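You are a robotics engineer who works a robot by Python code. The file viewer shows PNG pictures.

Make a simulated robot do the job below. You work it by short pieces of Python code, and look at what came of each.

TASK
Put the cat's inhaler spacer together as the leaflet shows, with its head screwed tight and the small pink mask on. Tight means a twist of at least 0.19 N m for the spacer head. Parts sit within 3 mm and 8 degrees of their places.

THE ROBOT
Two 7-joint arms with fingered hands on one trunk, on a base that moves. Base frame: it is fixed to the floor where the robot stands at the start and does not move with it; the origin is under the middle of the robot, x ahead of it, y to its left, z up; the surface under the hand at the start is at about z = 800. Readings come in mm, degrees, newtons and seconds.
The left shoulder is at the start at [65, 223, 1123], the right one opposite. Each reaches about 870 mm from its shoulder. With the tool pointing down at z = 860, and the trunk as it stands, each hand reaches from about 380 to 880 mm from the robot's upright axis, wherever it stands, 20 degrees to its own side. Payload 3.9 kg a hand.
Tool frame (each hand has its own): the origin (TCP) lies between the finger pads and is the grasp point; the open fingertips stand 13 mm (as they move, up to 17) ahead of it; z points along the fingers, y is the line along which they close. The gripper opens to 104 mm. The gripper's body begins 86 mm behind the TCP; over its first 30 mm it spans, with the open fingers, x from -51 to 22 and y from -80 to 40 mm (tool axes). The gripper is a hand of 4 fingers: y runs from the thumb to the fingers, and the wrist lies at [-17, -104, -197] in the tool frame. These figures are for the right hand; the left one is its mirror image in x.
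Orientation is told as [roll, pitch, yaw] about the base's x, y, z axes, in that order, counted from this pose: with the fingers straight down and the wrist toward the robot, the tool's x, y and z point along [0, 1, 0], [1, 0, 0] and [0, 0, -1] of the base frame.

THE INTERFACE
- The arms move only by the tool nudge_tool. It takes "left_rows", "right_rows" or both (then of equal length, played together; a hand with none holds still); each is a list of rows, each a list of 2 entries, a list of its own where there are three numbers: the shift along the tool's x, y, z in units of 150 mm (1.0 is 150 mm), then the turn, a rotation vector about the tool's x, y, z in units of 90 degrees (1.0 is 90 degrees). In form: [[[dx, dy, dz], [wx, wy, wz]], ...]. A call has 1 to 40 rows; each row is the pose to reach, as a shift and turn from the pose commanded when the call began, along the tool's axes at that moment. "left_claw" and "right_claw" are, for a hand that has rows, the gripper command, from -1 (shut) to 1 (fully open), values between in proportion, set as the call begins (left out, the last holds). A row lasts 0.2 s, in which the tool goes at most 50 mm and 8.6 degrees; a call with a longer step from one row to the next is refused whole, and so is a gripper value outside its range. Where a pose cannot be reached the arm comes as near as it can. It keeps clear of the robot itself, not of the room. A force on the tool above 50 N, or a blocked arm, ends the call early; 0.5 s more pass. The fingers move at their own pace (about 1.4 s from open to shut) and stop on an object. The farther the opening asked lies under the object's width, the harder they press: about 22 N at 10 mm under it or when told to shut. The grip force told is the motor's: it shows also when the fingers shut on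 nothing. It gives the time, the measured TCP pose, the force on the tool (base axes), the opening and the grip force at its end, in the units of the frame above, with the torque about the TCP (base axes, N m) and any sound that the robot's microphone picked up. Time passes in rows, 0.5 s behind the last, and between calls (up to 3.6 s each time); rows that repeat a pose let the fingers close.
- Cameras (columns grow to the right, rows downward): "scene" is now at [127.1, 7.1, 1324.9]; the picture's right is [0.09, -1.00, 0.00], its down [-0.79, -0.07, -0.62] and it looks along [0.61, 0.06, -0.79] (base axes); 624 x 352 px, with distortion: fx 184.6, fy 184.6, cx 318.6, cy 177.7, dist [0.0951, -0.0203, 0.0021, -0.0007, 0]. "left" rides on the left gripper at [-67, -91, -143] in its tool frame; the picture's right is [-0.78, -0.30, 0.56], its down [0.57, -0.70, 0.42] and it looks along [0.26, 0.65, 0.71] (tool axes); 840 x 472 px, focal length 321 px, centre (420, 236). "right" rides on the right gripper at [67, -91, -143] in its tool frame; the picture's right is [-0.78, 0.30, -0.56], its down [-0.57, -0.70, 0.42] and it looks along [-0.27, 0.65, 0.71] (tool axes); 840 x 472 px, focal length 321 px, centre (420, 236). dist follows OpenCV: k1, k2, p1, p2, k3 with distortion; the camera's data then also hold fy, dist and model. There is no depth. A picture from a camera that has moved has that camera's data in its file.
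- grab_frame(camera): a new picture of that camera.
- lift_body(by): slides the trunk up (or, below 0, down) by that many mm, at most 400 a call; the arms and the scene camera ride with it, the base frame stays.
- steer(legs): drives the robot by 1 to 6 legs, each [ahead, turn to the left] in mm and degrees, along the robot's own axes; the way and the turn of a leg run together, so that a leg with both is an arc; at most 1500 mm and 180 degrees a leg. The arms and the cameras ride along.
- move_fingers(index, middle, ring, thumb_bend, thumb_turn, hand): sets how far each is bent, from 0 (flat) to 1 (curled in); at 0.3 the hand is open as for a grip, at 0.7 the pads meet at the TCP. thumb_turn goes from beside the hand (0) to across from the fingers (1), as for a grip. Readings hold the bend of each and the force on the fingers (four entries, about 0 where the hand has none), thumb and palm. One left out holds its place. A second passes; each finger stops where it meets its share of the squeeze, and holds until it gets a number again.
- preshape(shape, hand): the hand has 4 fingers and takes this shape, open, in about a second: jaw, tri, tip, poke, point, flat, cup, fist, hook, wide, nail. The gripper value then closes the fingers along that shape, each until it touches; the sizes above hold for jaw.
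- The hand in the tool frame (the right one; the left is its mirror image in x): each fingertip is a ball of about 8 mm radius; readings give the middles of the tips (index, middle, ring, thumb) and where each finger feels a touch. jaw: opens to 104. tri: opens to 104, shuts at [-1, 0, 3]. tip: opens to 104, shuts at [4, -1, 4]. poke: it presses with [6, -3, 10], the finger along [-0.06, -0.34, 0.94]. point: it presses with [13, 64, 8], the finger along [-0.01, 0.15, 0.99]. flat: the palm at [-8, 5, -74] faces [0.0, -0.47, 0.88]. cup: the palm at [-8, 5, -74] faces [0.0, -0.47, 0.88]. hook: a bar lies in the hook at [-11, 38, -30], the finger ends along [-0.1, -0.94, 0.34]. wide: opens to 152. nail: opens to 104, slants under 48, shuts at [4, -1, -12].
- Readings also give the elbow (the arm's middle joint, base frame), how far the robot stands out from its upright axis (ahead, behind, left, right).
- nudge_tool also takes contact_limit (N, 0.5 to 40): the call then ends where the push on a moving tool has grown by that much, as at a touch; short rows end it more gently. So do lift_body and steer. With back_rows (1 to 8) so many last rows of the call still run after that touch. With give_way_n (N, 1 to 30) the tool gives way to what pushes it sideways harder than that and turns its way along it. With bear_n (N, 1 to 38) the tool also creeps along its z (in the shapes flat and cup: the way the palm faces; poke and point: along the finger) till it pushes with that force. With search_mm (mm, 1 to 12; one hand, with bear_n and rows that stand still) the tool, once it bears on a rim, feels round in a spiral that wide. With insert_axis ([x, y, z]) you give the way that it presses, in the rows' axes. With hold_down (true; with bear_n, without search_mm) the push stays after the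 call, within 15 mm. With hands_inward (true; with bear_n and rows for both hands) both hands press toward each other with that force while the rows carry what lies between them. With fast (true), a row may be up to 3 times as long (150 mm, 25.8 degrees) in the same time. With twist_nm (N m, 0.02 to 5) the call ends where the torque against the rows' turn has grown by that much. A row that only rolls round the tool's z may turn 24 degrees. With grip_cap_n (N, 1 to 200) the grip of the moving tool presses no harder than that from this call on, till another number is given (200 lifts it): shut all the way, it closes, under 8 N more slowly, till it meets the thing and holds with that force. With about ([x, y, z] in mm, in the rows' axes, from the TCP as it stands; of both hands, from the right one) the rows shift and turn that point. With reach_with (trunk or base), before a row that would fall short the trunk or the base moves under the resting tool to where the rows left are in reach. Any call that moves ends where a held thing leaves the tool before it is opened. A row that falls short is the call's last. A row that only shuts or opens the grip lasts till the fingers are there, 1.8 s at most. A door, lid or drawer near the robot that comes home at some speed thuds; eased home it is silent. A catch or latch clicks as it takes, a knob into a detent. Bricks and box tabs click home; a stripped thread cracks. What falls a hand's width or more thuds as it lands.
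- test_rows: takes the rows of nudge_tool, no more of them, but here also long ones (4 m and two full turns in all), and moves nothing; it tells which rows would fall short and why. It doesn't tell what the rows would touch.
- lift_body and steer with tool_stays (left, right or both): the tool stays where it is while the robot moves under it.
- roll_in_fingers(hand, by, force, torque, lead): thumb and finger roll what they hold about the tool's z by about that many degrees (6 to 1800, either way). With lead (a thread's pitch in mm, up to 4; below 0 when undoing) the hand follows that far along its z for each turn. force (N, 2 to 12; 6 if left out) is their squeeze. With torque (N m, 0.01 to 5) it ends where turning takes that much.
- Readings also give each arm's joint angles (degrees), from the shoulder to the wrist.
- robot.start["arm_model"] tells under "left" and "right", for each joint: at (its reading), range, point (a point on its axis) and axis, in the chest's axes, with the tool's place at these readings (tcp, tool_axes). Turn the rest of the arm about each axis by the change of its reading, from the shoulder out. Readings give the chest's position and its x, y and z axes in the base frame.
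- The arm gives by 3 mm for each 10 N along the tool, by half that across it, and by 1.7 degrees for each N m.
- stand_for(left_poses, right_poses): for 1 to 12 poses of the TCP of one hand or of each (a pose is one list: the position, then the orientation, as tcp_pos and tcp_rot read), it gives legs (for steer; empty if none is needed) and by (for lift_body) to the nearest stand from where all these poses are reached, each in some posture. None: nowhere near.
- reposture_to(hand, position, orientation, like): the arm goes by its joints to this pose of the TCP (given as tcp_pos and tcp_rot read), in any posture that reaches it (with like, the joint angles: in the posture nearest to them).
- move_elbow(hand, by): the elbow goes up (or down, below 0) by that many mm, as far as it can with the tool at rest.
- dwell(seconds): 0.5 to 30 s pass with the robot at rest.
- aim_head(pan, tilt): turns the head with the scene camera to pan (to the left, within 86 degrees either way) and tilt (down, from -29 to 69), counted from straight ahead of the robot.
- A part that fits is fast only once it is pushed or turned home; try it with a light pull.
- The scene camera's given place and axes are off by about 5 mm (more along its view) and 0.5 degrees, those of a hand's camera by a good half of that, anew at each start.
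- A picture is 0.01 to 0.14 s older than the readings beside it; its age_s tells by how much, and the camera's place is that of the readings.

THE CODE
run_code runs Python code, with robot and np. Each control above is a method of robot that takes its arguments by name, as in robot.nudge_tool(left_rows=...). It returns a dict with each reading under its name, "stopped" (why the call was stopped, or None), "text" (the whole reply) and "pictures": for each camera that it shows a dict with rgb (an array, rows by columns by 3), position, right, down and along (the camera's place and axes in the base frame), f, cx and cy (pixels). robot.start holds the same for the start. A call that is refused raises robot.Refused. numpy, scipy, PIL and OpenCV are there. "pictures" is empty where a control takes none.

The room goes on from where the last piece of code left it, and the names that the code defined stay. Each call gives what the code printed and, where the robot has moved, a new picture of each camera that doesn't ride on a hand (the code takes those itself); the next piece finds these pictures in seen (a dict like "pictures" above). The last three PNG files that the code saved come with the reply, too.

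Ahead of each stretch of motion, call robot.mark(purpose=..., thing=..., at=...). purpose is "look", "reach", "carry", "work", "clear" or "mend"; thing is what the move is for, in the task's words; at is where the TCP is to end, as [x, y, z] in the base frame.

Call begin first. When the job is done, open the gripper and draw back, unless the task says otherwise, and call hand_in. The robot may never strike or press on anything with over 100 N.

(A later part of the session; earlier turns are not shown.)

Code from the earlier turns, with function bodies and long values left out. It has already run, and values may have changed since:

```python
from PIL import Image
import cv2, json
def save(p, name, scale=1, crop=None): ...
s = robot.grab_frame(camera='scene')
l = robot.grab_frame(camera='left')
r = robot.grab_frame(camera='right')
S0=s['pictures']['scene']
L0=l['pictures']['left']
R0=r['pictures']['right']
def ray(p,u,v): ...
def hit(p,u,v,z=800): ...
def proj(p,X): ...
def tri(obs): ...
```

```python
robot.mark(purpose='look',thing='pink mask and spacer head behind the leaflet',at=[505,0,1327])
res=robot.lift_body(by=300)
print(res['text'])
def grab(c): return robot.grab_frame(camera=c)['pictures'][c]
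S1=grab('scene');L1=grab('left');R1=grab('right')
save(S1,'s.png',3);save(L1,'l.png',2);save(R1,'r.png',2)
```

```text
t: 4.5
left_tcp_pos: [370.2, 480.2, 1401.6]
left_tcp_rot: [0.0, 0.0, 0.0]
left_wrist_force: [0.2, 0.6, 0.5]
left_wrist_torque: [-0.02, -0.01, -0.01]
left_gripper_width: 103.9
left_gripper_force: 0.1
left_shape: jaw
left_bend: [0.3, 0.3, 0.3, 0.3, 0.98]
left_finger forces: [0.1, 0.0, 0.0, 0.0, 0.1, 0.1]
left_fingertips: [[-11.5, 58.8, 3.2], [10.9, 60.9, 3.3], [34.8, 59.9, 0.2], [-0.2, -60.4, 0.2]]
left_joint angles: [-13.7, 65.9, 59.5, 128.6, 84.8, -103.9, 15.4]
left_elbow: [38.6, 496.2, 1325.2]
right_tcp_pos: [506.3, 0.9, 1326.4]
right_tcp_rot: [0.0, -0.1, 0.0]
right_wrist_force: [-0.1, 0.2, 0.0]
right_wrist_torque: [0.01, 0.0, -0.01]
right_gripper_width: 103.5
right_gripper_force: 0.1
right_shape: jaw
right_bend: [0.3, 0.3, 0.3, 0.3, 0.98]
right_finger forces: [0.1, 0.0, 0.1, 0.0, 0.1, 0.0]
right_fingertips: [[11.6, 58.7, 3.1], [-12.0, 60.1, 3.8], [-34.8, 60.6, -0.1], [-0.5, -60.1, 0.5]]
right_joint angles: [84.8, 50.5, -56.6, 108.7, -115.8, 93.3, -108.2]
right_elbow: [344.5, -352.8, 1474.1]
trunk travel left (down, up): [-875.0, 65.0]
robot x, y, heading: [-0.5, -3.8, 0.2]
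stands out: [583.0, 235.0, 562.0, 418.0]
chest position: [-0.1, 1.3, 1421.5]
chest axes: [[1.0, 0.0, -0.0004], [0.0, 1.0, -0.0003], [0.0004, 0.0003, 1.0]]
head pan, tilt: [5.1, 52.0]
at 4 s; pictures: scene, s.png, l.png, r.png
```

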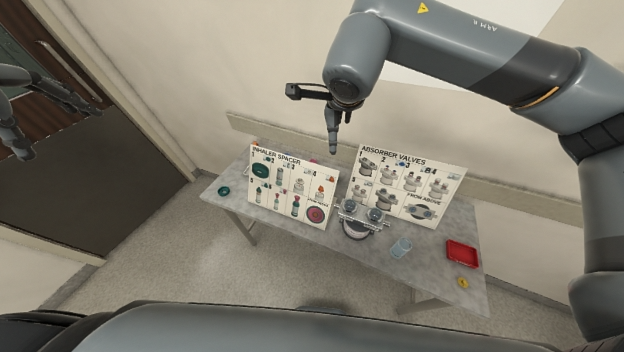

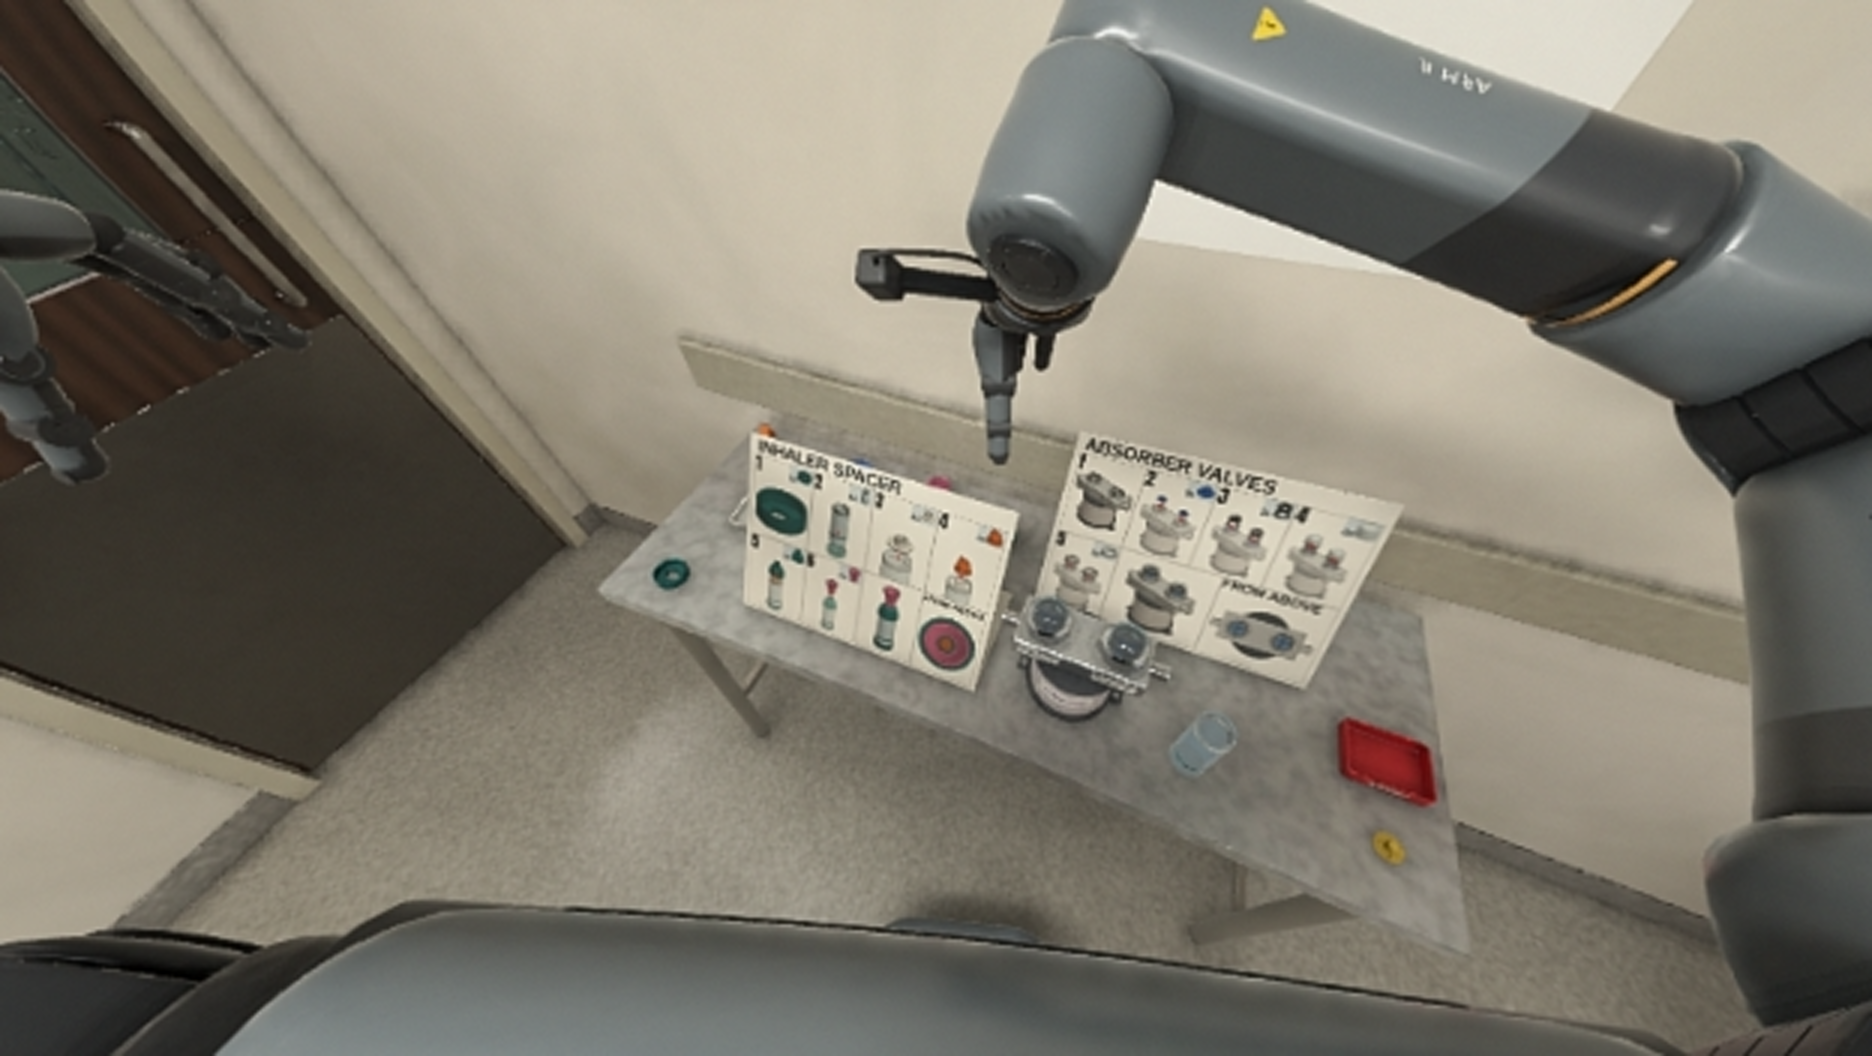

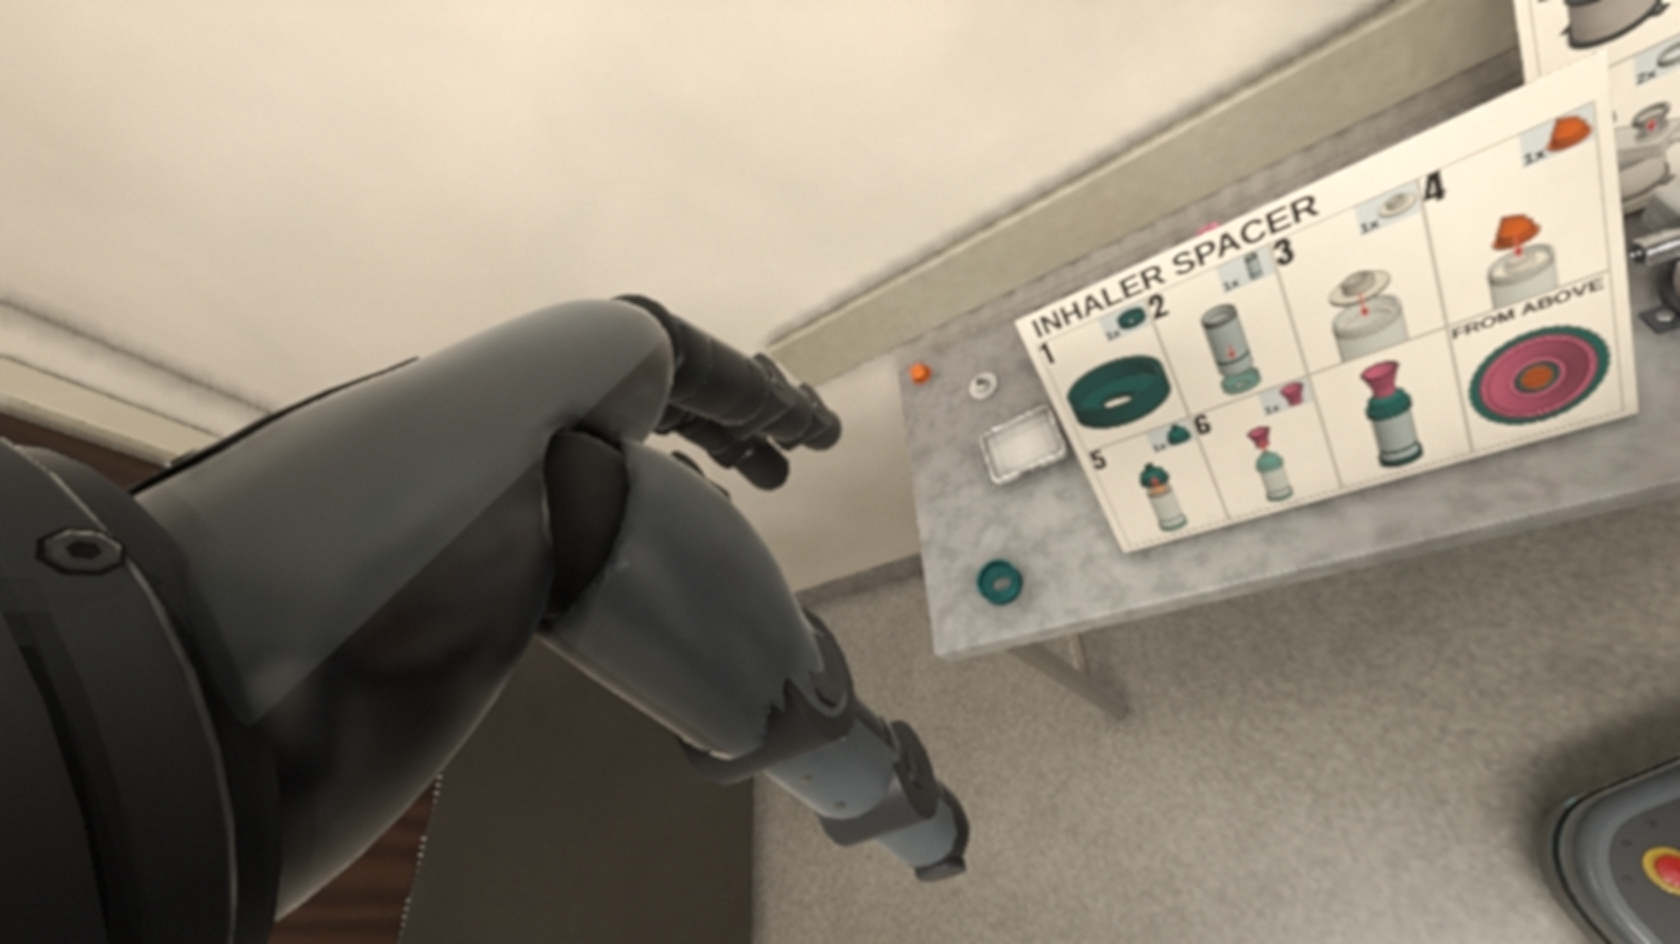

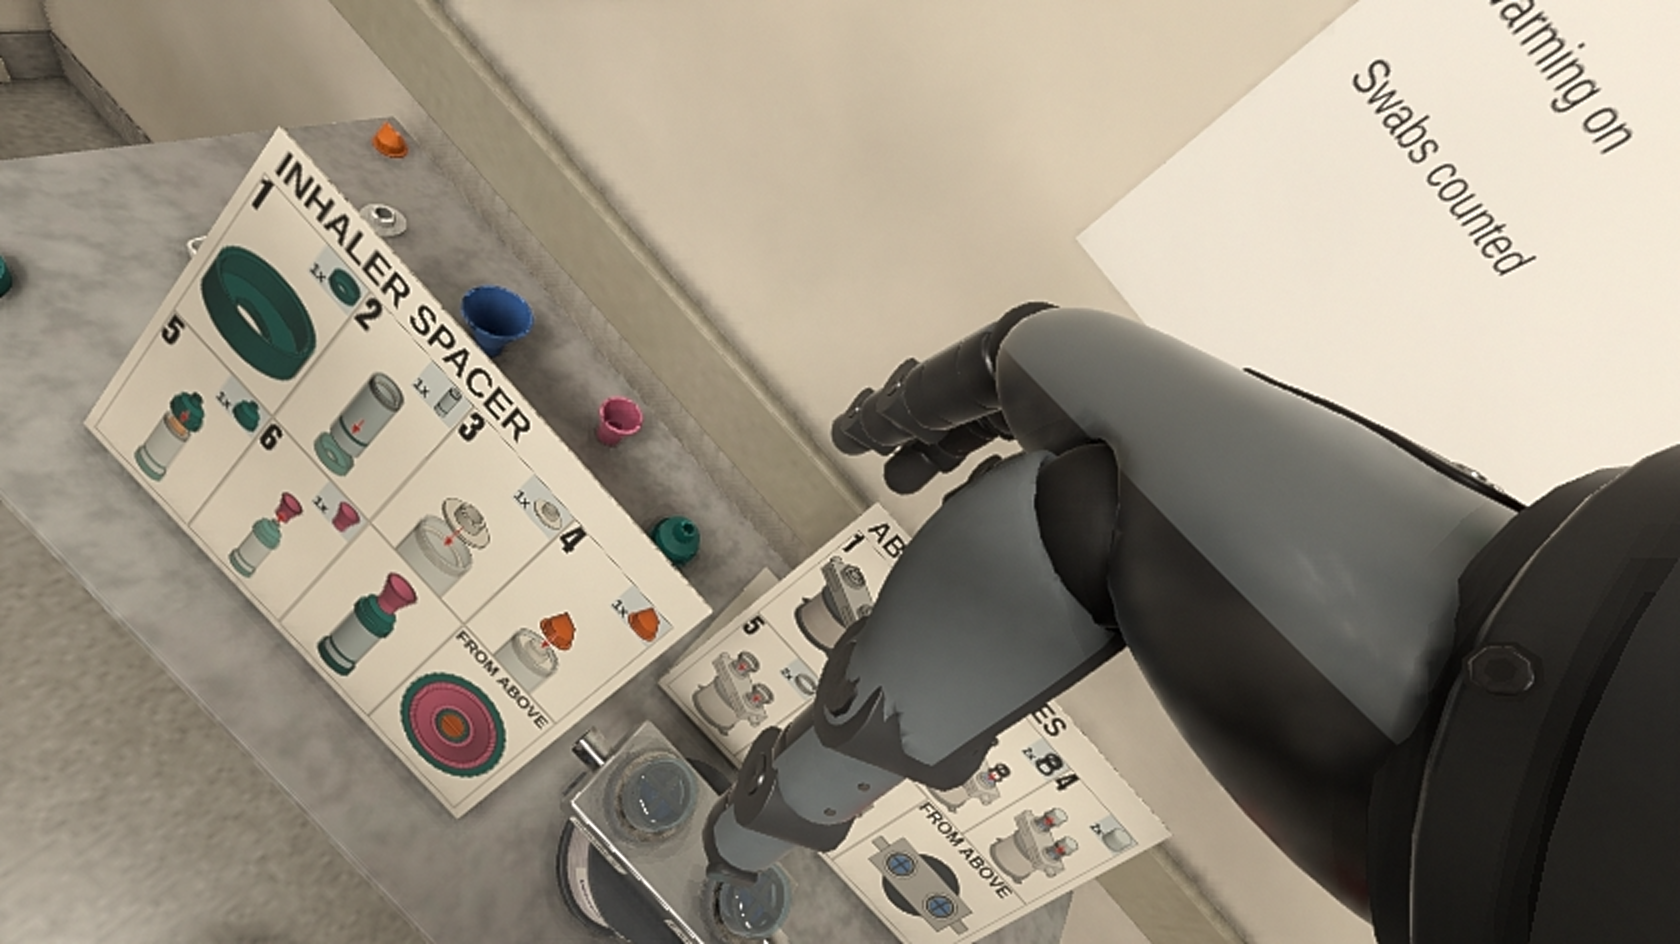

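```python
save(R1,'a.png',5,(150,40,400,320))
save(L1,'b.png',5,(430,140,660,340))
save(S1,'c.png',6,(190,110,500,330))
print('orange',tri([(L0,606/1.5,185/1.5),(L1,919/2,373/2),(R1,390/2,141/2)]))
print('white',tri([(L0,658/1.5,186/1.5),(L1,982/2,385/2),(R1,383/2,218/2)]))
print('ring',tri([(L0,655/1.5,362/1.5),(L1,999/2,582/2),(S0,577/3,445/3),(S1,671/3,574/3)]))
print('leafTL',tri([(S0,664/3,211/3),(L0,635/1.5,31/1.5),(S1,751/3,432/3),(L1,1014/2,321/2),(R1,279/2,127/2)]))
print('leafTR',tri([(S1,1020/3,511/3),(L1,1606/2,51/2),(R1,713/2,611/2)]))
print('leafBL',tri([(S0,672/3,482/3),(L0,779/1.5,320/1.5),(S1,744/3,603/3),(L1,1125/2,552/2),(R1,83/2,427/2)]))
print('leafBR',tri([(S0,981/3,583/3),(R0,404/1.5,596/1.5),(S1,976/3,691/3),(L1,1638/2,412/2),(R1,457/2,817/2)]))
print('leaf2TL',tri([(R0,899/1.5,219/1.5),(S1,1080/3,432/3),(R1,879/2,503/2)]))
print('leaf2TR',tri([(S1,1404/3,503/3),(R1,1171/2,834/2)]))
print('leaf2BL',hit(R1,659/2,682/2,802),'back',hit(R1,768/2,568/2,802))
print('leaf2BR',tri([(S0,1444/3,577/3),(S1,1305/3,688/3)]))
print('tFL',tri([(S0,478/3,463/3),(L0,595/1.5,437/1.5),(S1,599/3,589/3),(L1,936/2,655/2)]))
print('tBL',tri([(L0,590/1.5,186/1.5),(L1,895/2,352/2),(R1,391/2,117/2)]))
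print('tFR',hit(S1,1470/3,950/3),'tBR',hit(S1,1422/3,617/3))
print('railTL',tri([(S0,600/3,168/3),(L0,463/1.5,160/1.5),(S1,679/3,340/3)]))
print('pink',hit(R1,620/2,415/2,850),'head',hit(R1,676/2,540/2,815),'blue',hit(R1,497/2,313/2,865))
for n,(u,v) in dict(corner=(600,522),doorR=(580,545),doorL=(310,790),wallL=(170,925),legL=(763,737),legR=(1197,942),wallR=(1700,940)).items(): print(n,hit(S1,u/3,v/3,0))
```

```text
orange (array([1009.5,  494.2,  814.7]), [np.float64(0.877135449346548), np.float64(2.8922809439731334), np.float64(3.7490977681056323)])
white (array([913. , 426.5, 813.7]), [np.float64(0.531450499071303), np.float64(2.5363271293810317), np.float64(3.0047245374258047)])
ring (array([638.8, 549.7, 804.7]), [np.float64(5.390410938401674), np.float64(5.227545991849634), np.float64(3.9455244889192818), np.float64(6.643583768488419)])
leafTL (array([ 729.1,  363. , 1066.5]), [np.float64(7.5118613956535905), np.float64(5.336693433129564), np.float64(5.371677260370794), np.float64(7.085994480289424), np.float64(2.0222811813884576)])
leafTR (array([ 605.3,  -35. , 1068.6]), [np.float64(1.4033264071632539), np.float64(1.7529737427530467), np.float64(0.4861370368972538)])
leafBL (array([586.7, 406.3, 806.3]), [np.float64(5.188898151779785), np.float64(4.433335798008304), np.float64(3.1595277482626427), np.float64(6.052133310941879), np.float64(2.697844343036762)])
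leafBR (array([463.4,   8.6, 807.7]), [np.float64(1.2647065932187), np.float64(1.0172745015230331), np.float64(2.580895510509287), np.float64(3.6066703782805245), np.float64(2.1623604806452463)])
leaf2TL (array([ 767.5, -121. , 1071.2]), [np.float64(0.9835533479992791), np.float64(4.5190839728906305), np.float64(4.368345694849523)])
leaf2TR (array([ 648.4, -504. , 1081.9]), [np.float64(1.2142392507803572), np.float64(1.214239250780474)])
leaf2BL [634.8 -86.5 802. ] back [ 818.2 -141.3  802. ]
leaf2BR (array([ 520.4, -482.1,  804. ]), [np.float64(0.4777188994804669), np.float64(0.477718899480458)])
tFL (array([610.5, 669.8, 786.2]), [np.float64(3.2462820008498205), np.float64(6.137864323843482), np.float64(6.5475897264698855), np.float64(3.5809292166349507)])
tBL (array([1048.1,  514.4,  821.3]), [np.float64(9.861269829150388), np.float64(22.432532381471685), np.float64(13.345680375969678)])
tFR [ 227.6 -567.2  800. ] tBR [ 666.2 -699.9  800. ]
railTL (array([1076.3,  644.5,  967.6]), [np.float64(8.248087652969149), np.float64(9.521731304967442), np.float64(1.4656112804694712)])
pink [847.5 104.7 850. ] head [774.6 -24.6 815. ] blue [854.9 261.7 865. ]
corner [1326.5 1418.8    0. ]
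doorR [1220.  1435.7    0. ]
doorL [ 415.9 1691.     0. ]
wallL [ 131.5 1770.2    0. ]
legL [610.9 599.3   0. ]
legR [ 263.3 -533.8    0. ]
wallR [  404.8 -1625.9     0. ]
at 4 s; pictures: a.png, b.png, c.png
```

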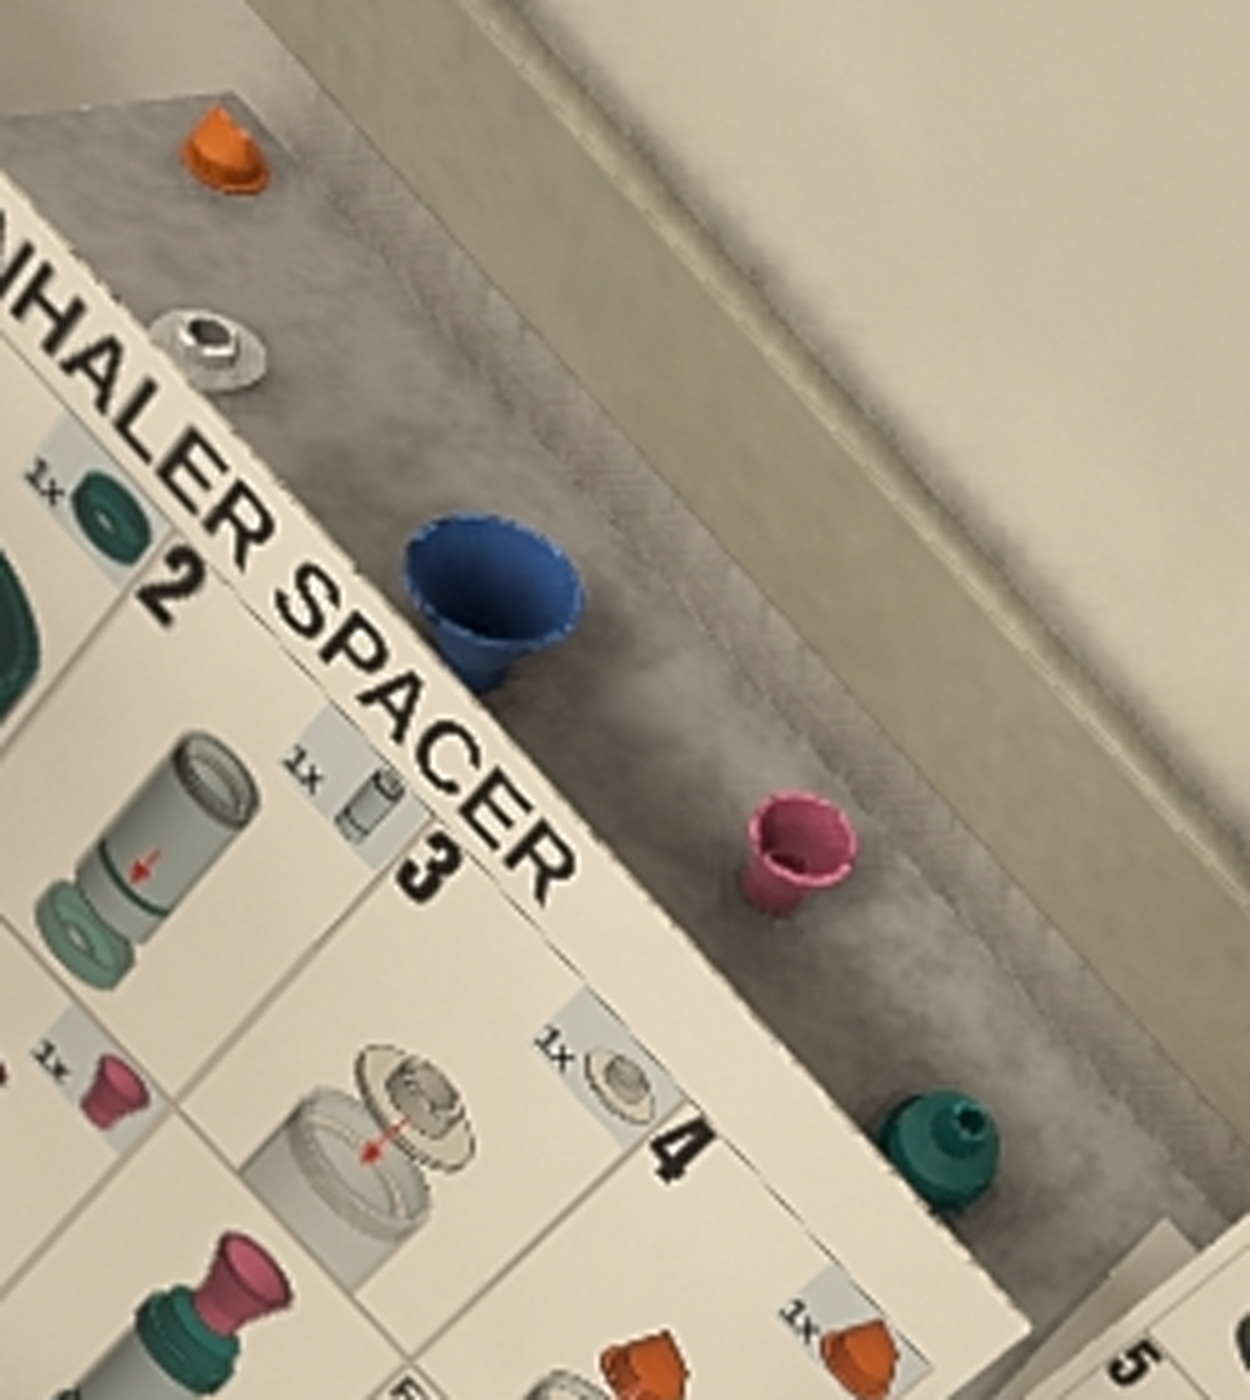

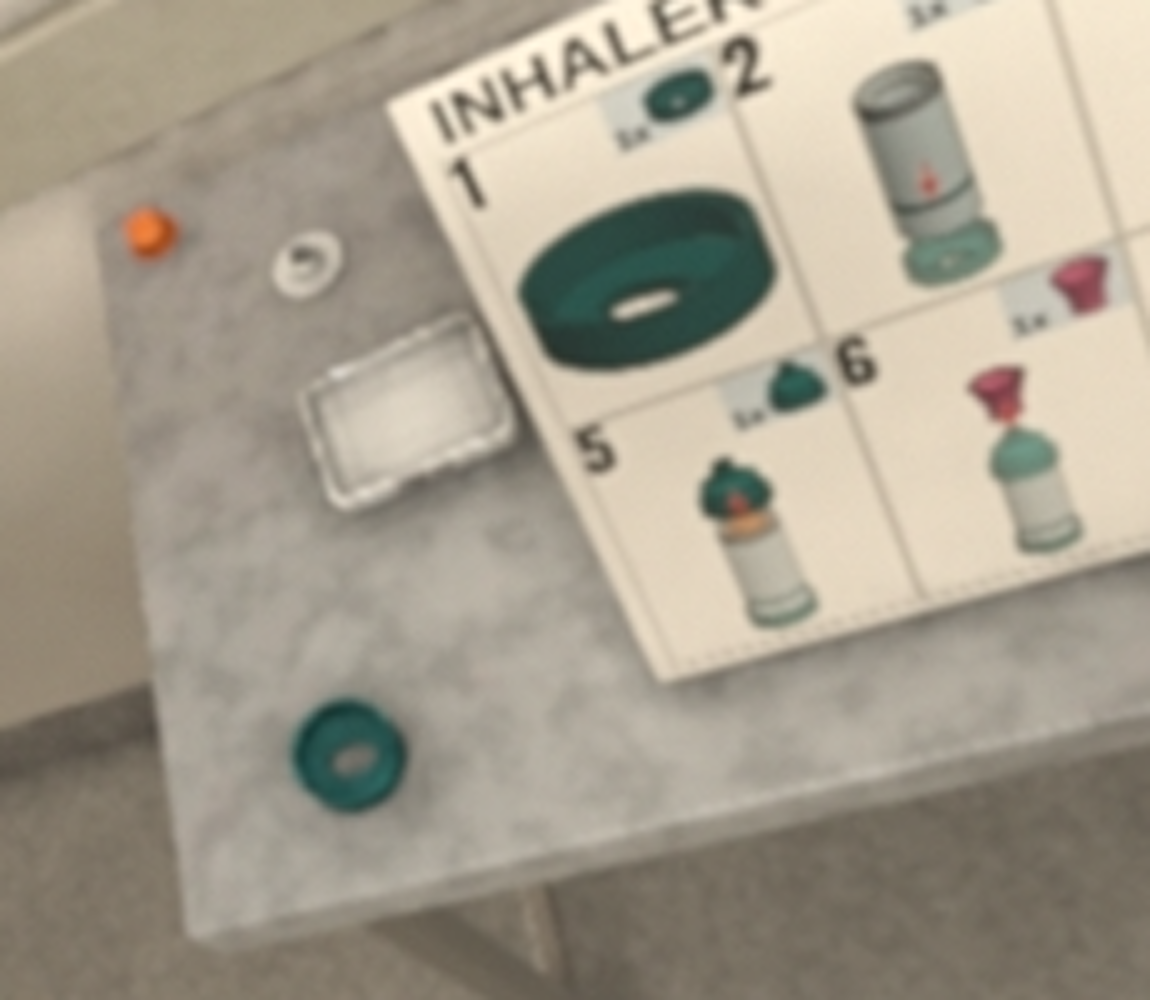

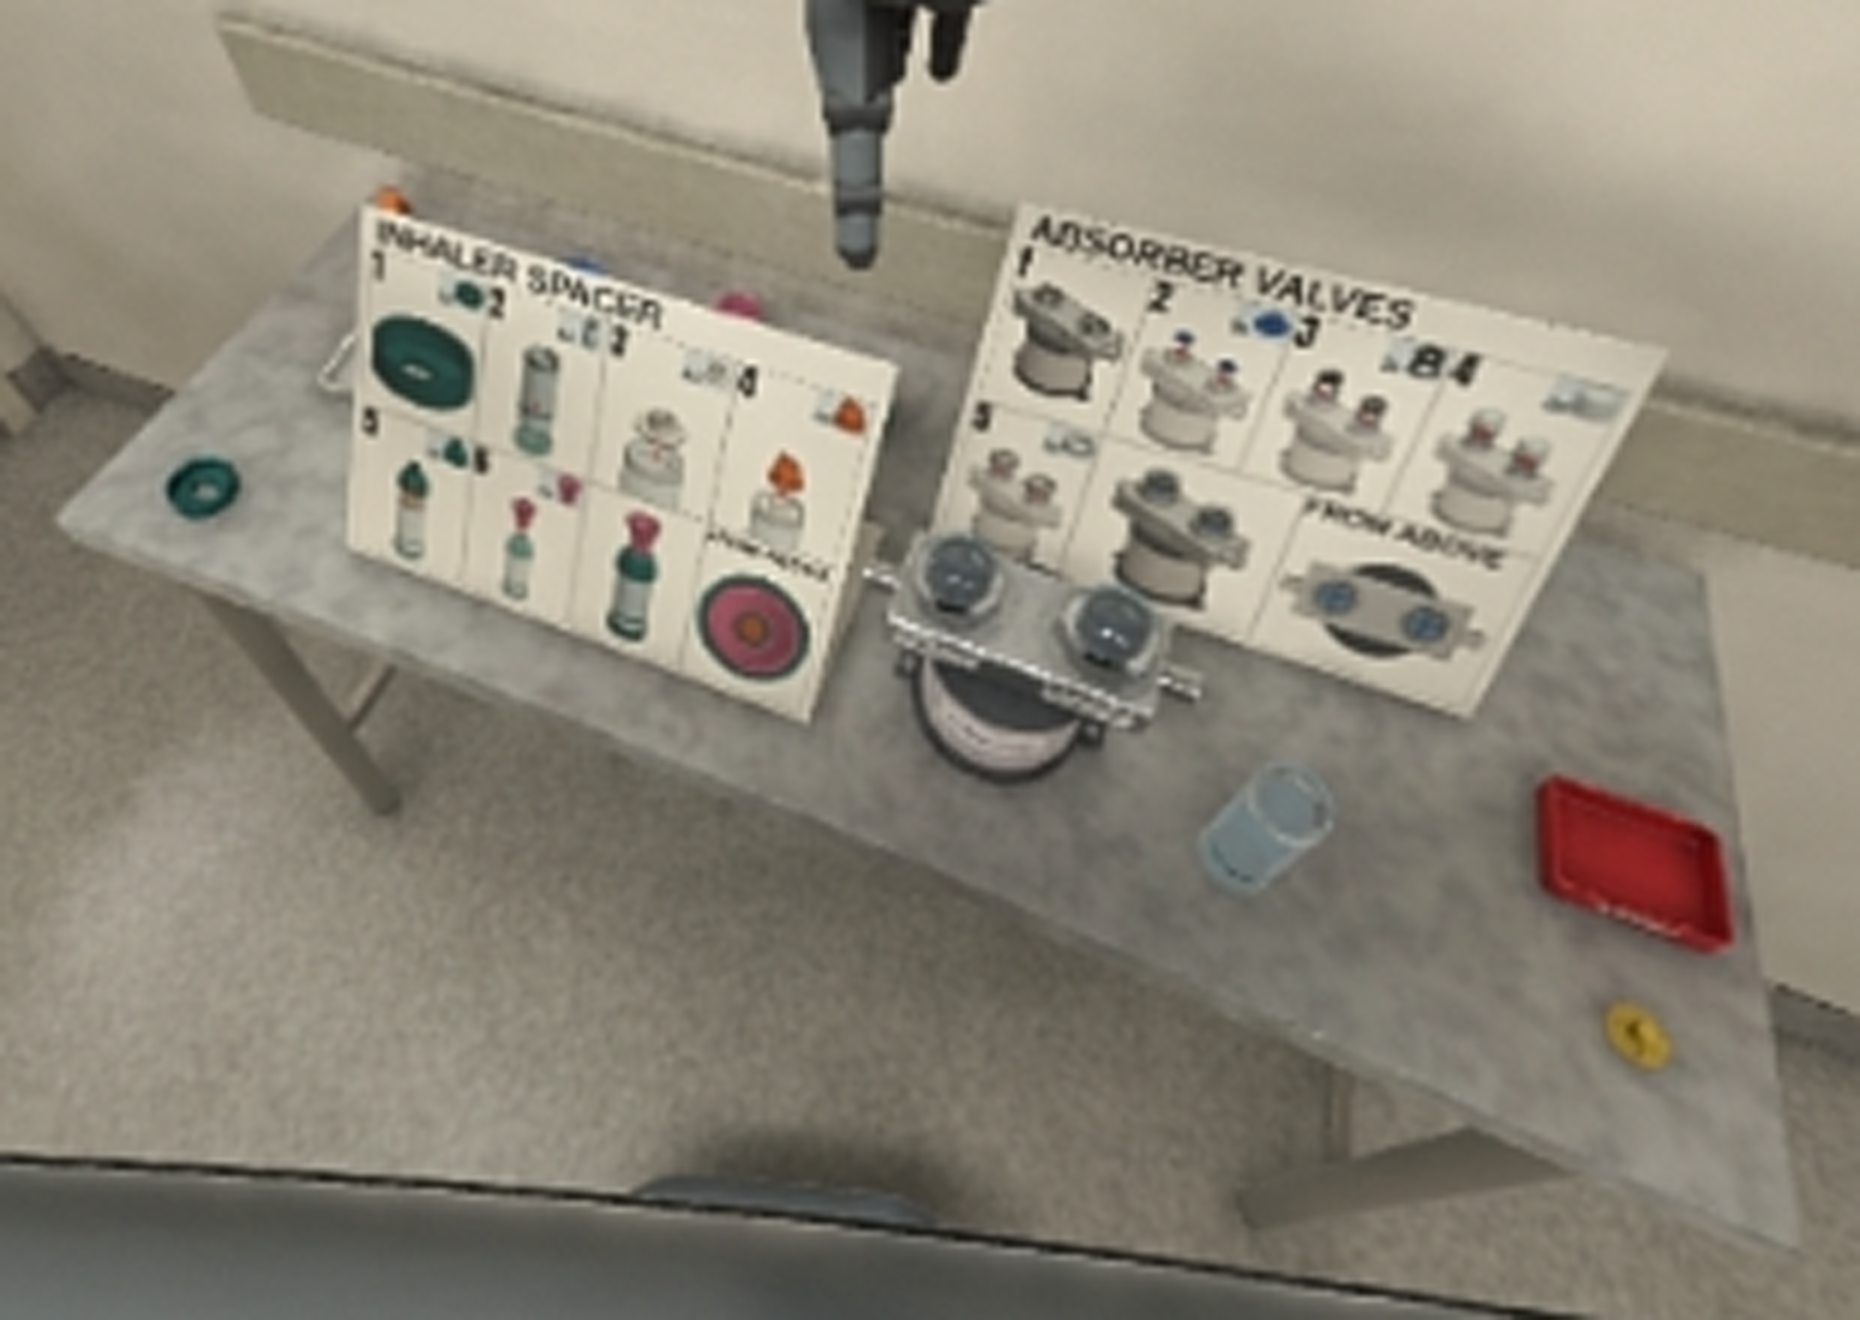

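```python
TL=np.array([729.1,363,1066.5]);TR=np.array([605.3,-35,1068.6]);BL=np.array([586.7,406.3,806.3]);BR=np.array([463.4,8.6,807.7])
def rect(p,sc=4,x0=0,x1=417,y0=0,y1=300):
    ex=(BR-BL)/np.linalg.norm(BR-BL); ey=(BL-TL)/np.linalg.norm(BL-TL)
    xs,ys=np.meshgrid(np.arange(x0,x1,1/sc),np.arange(y0,y1,1/sc))
    P=TL+xs[...,None]*ex+ys[...,None]*ey
    uv=proj(p,P.reshape(-1,3)).reshape(*xs.shape,2).astype(np.float32)
    return cv2.remap(p['rgb'],uv[...,0],uv[...,1],cv2.INTER_CUBIC)
save(rect(R0,4),'a.png')
save(rect(R0,8,205,417,30,180),'b.png')
save(rect(R1,4),'c.png')
```

```text
at 4 s; pictures: a.png, b.png, c.png
```

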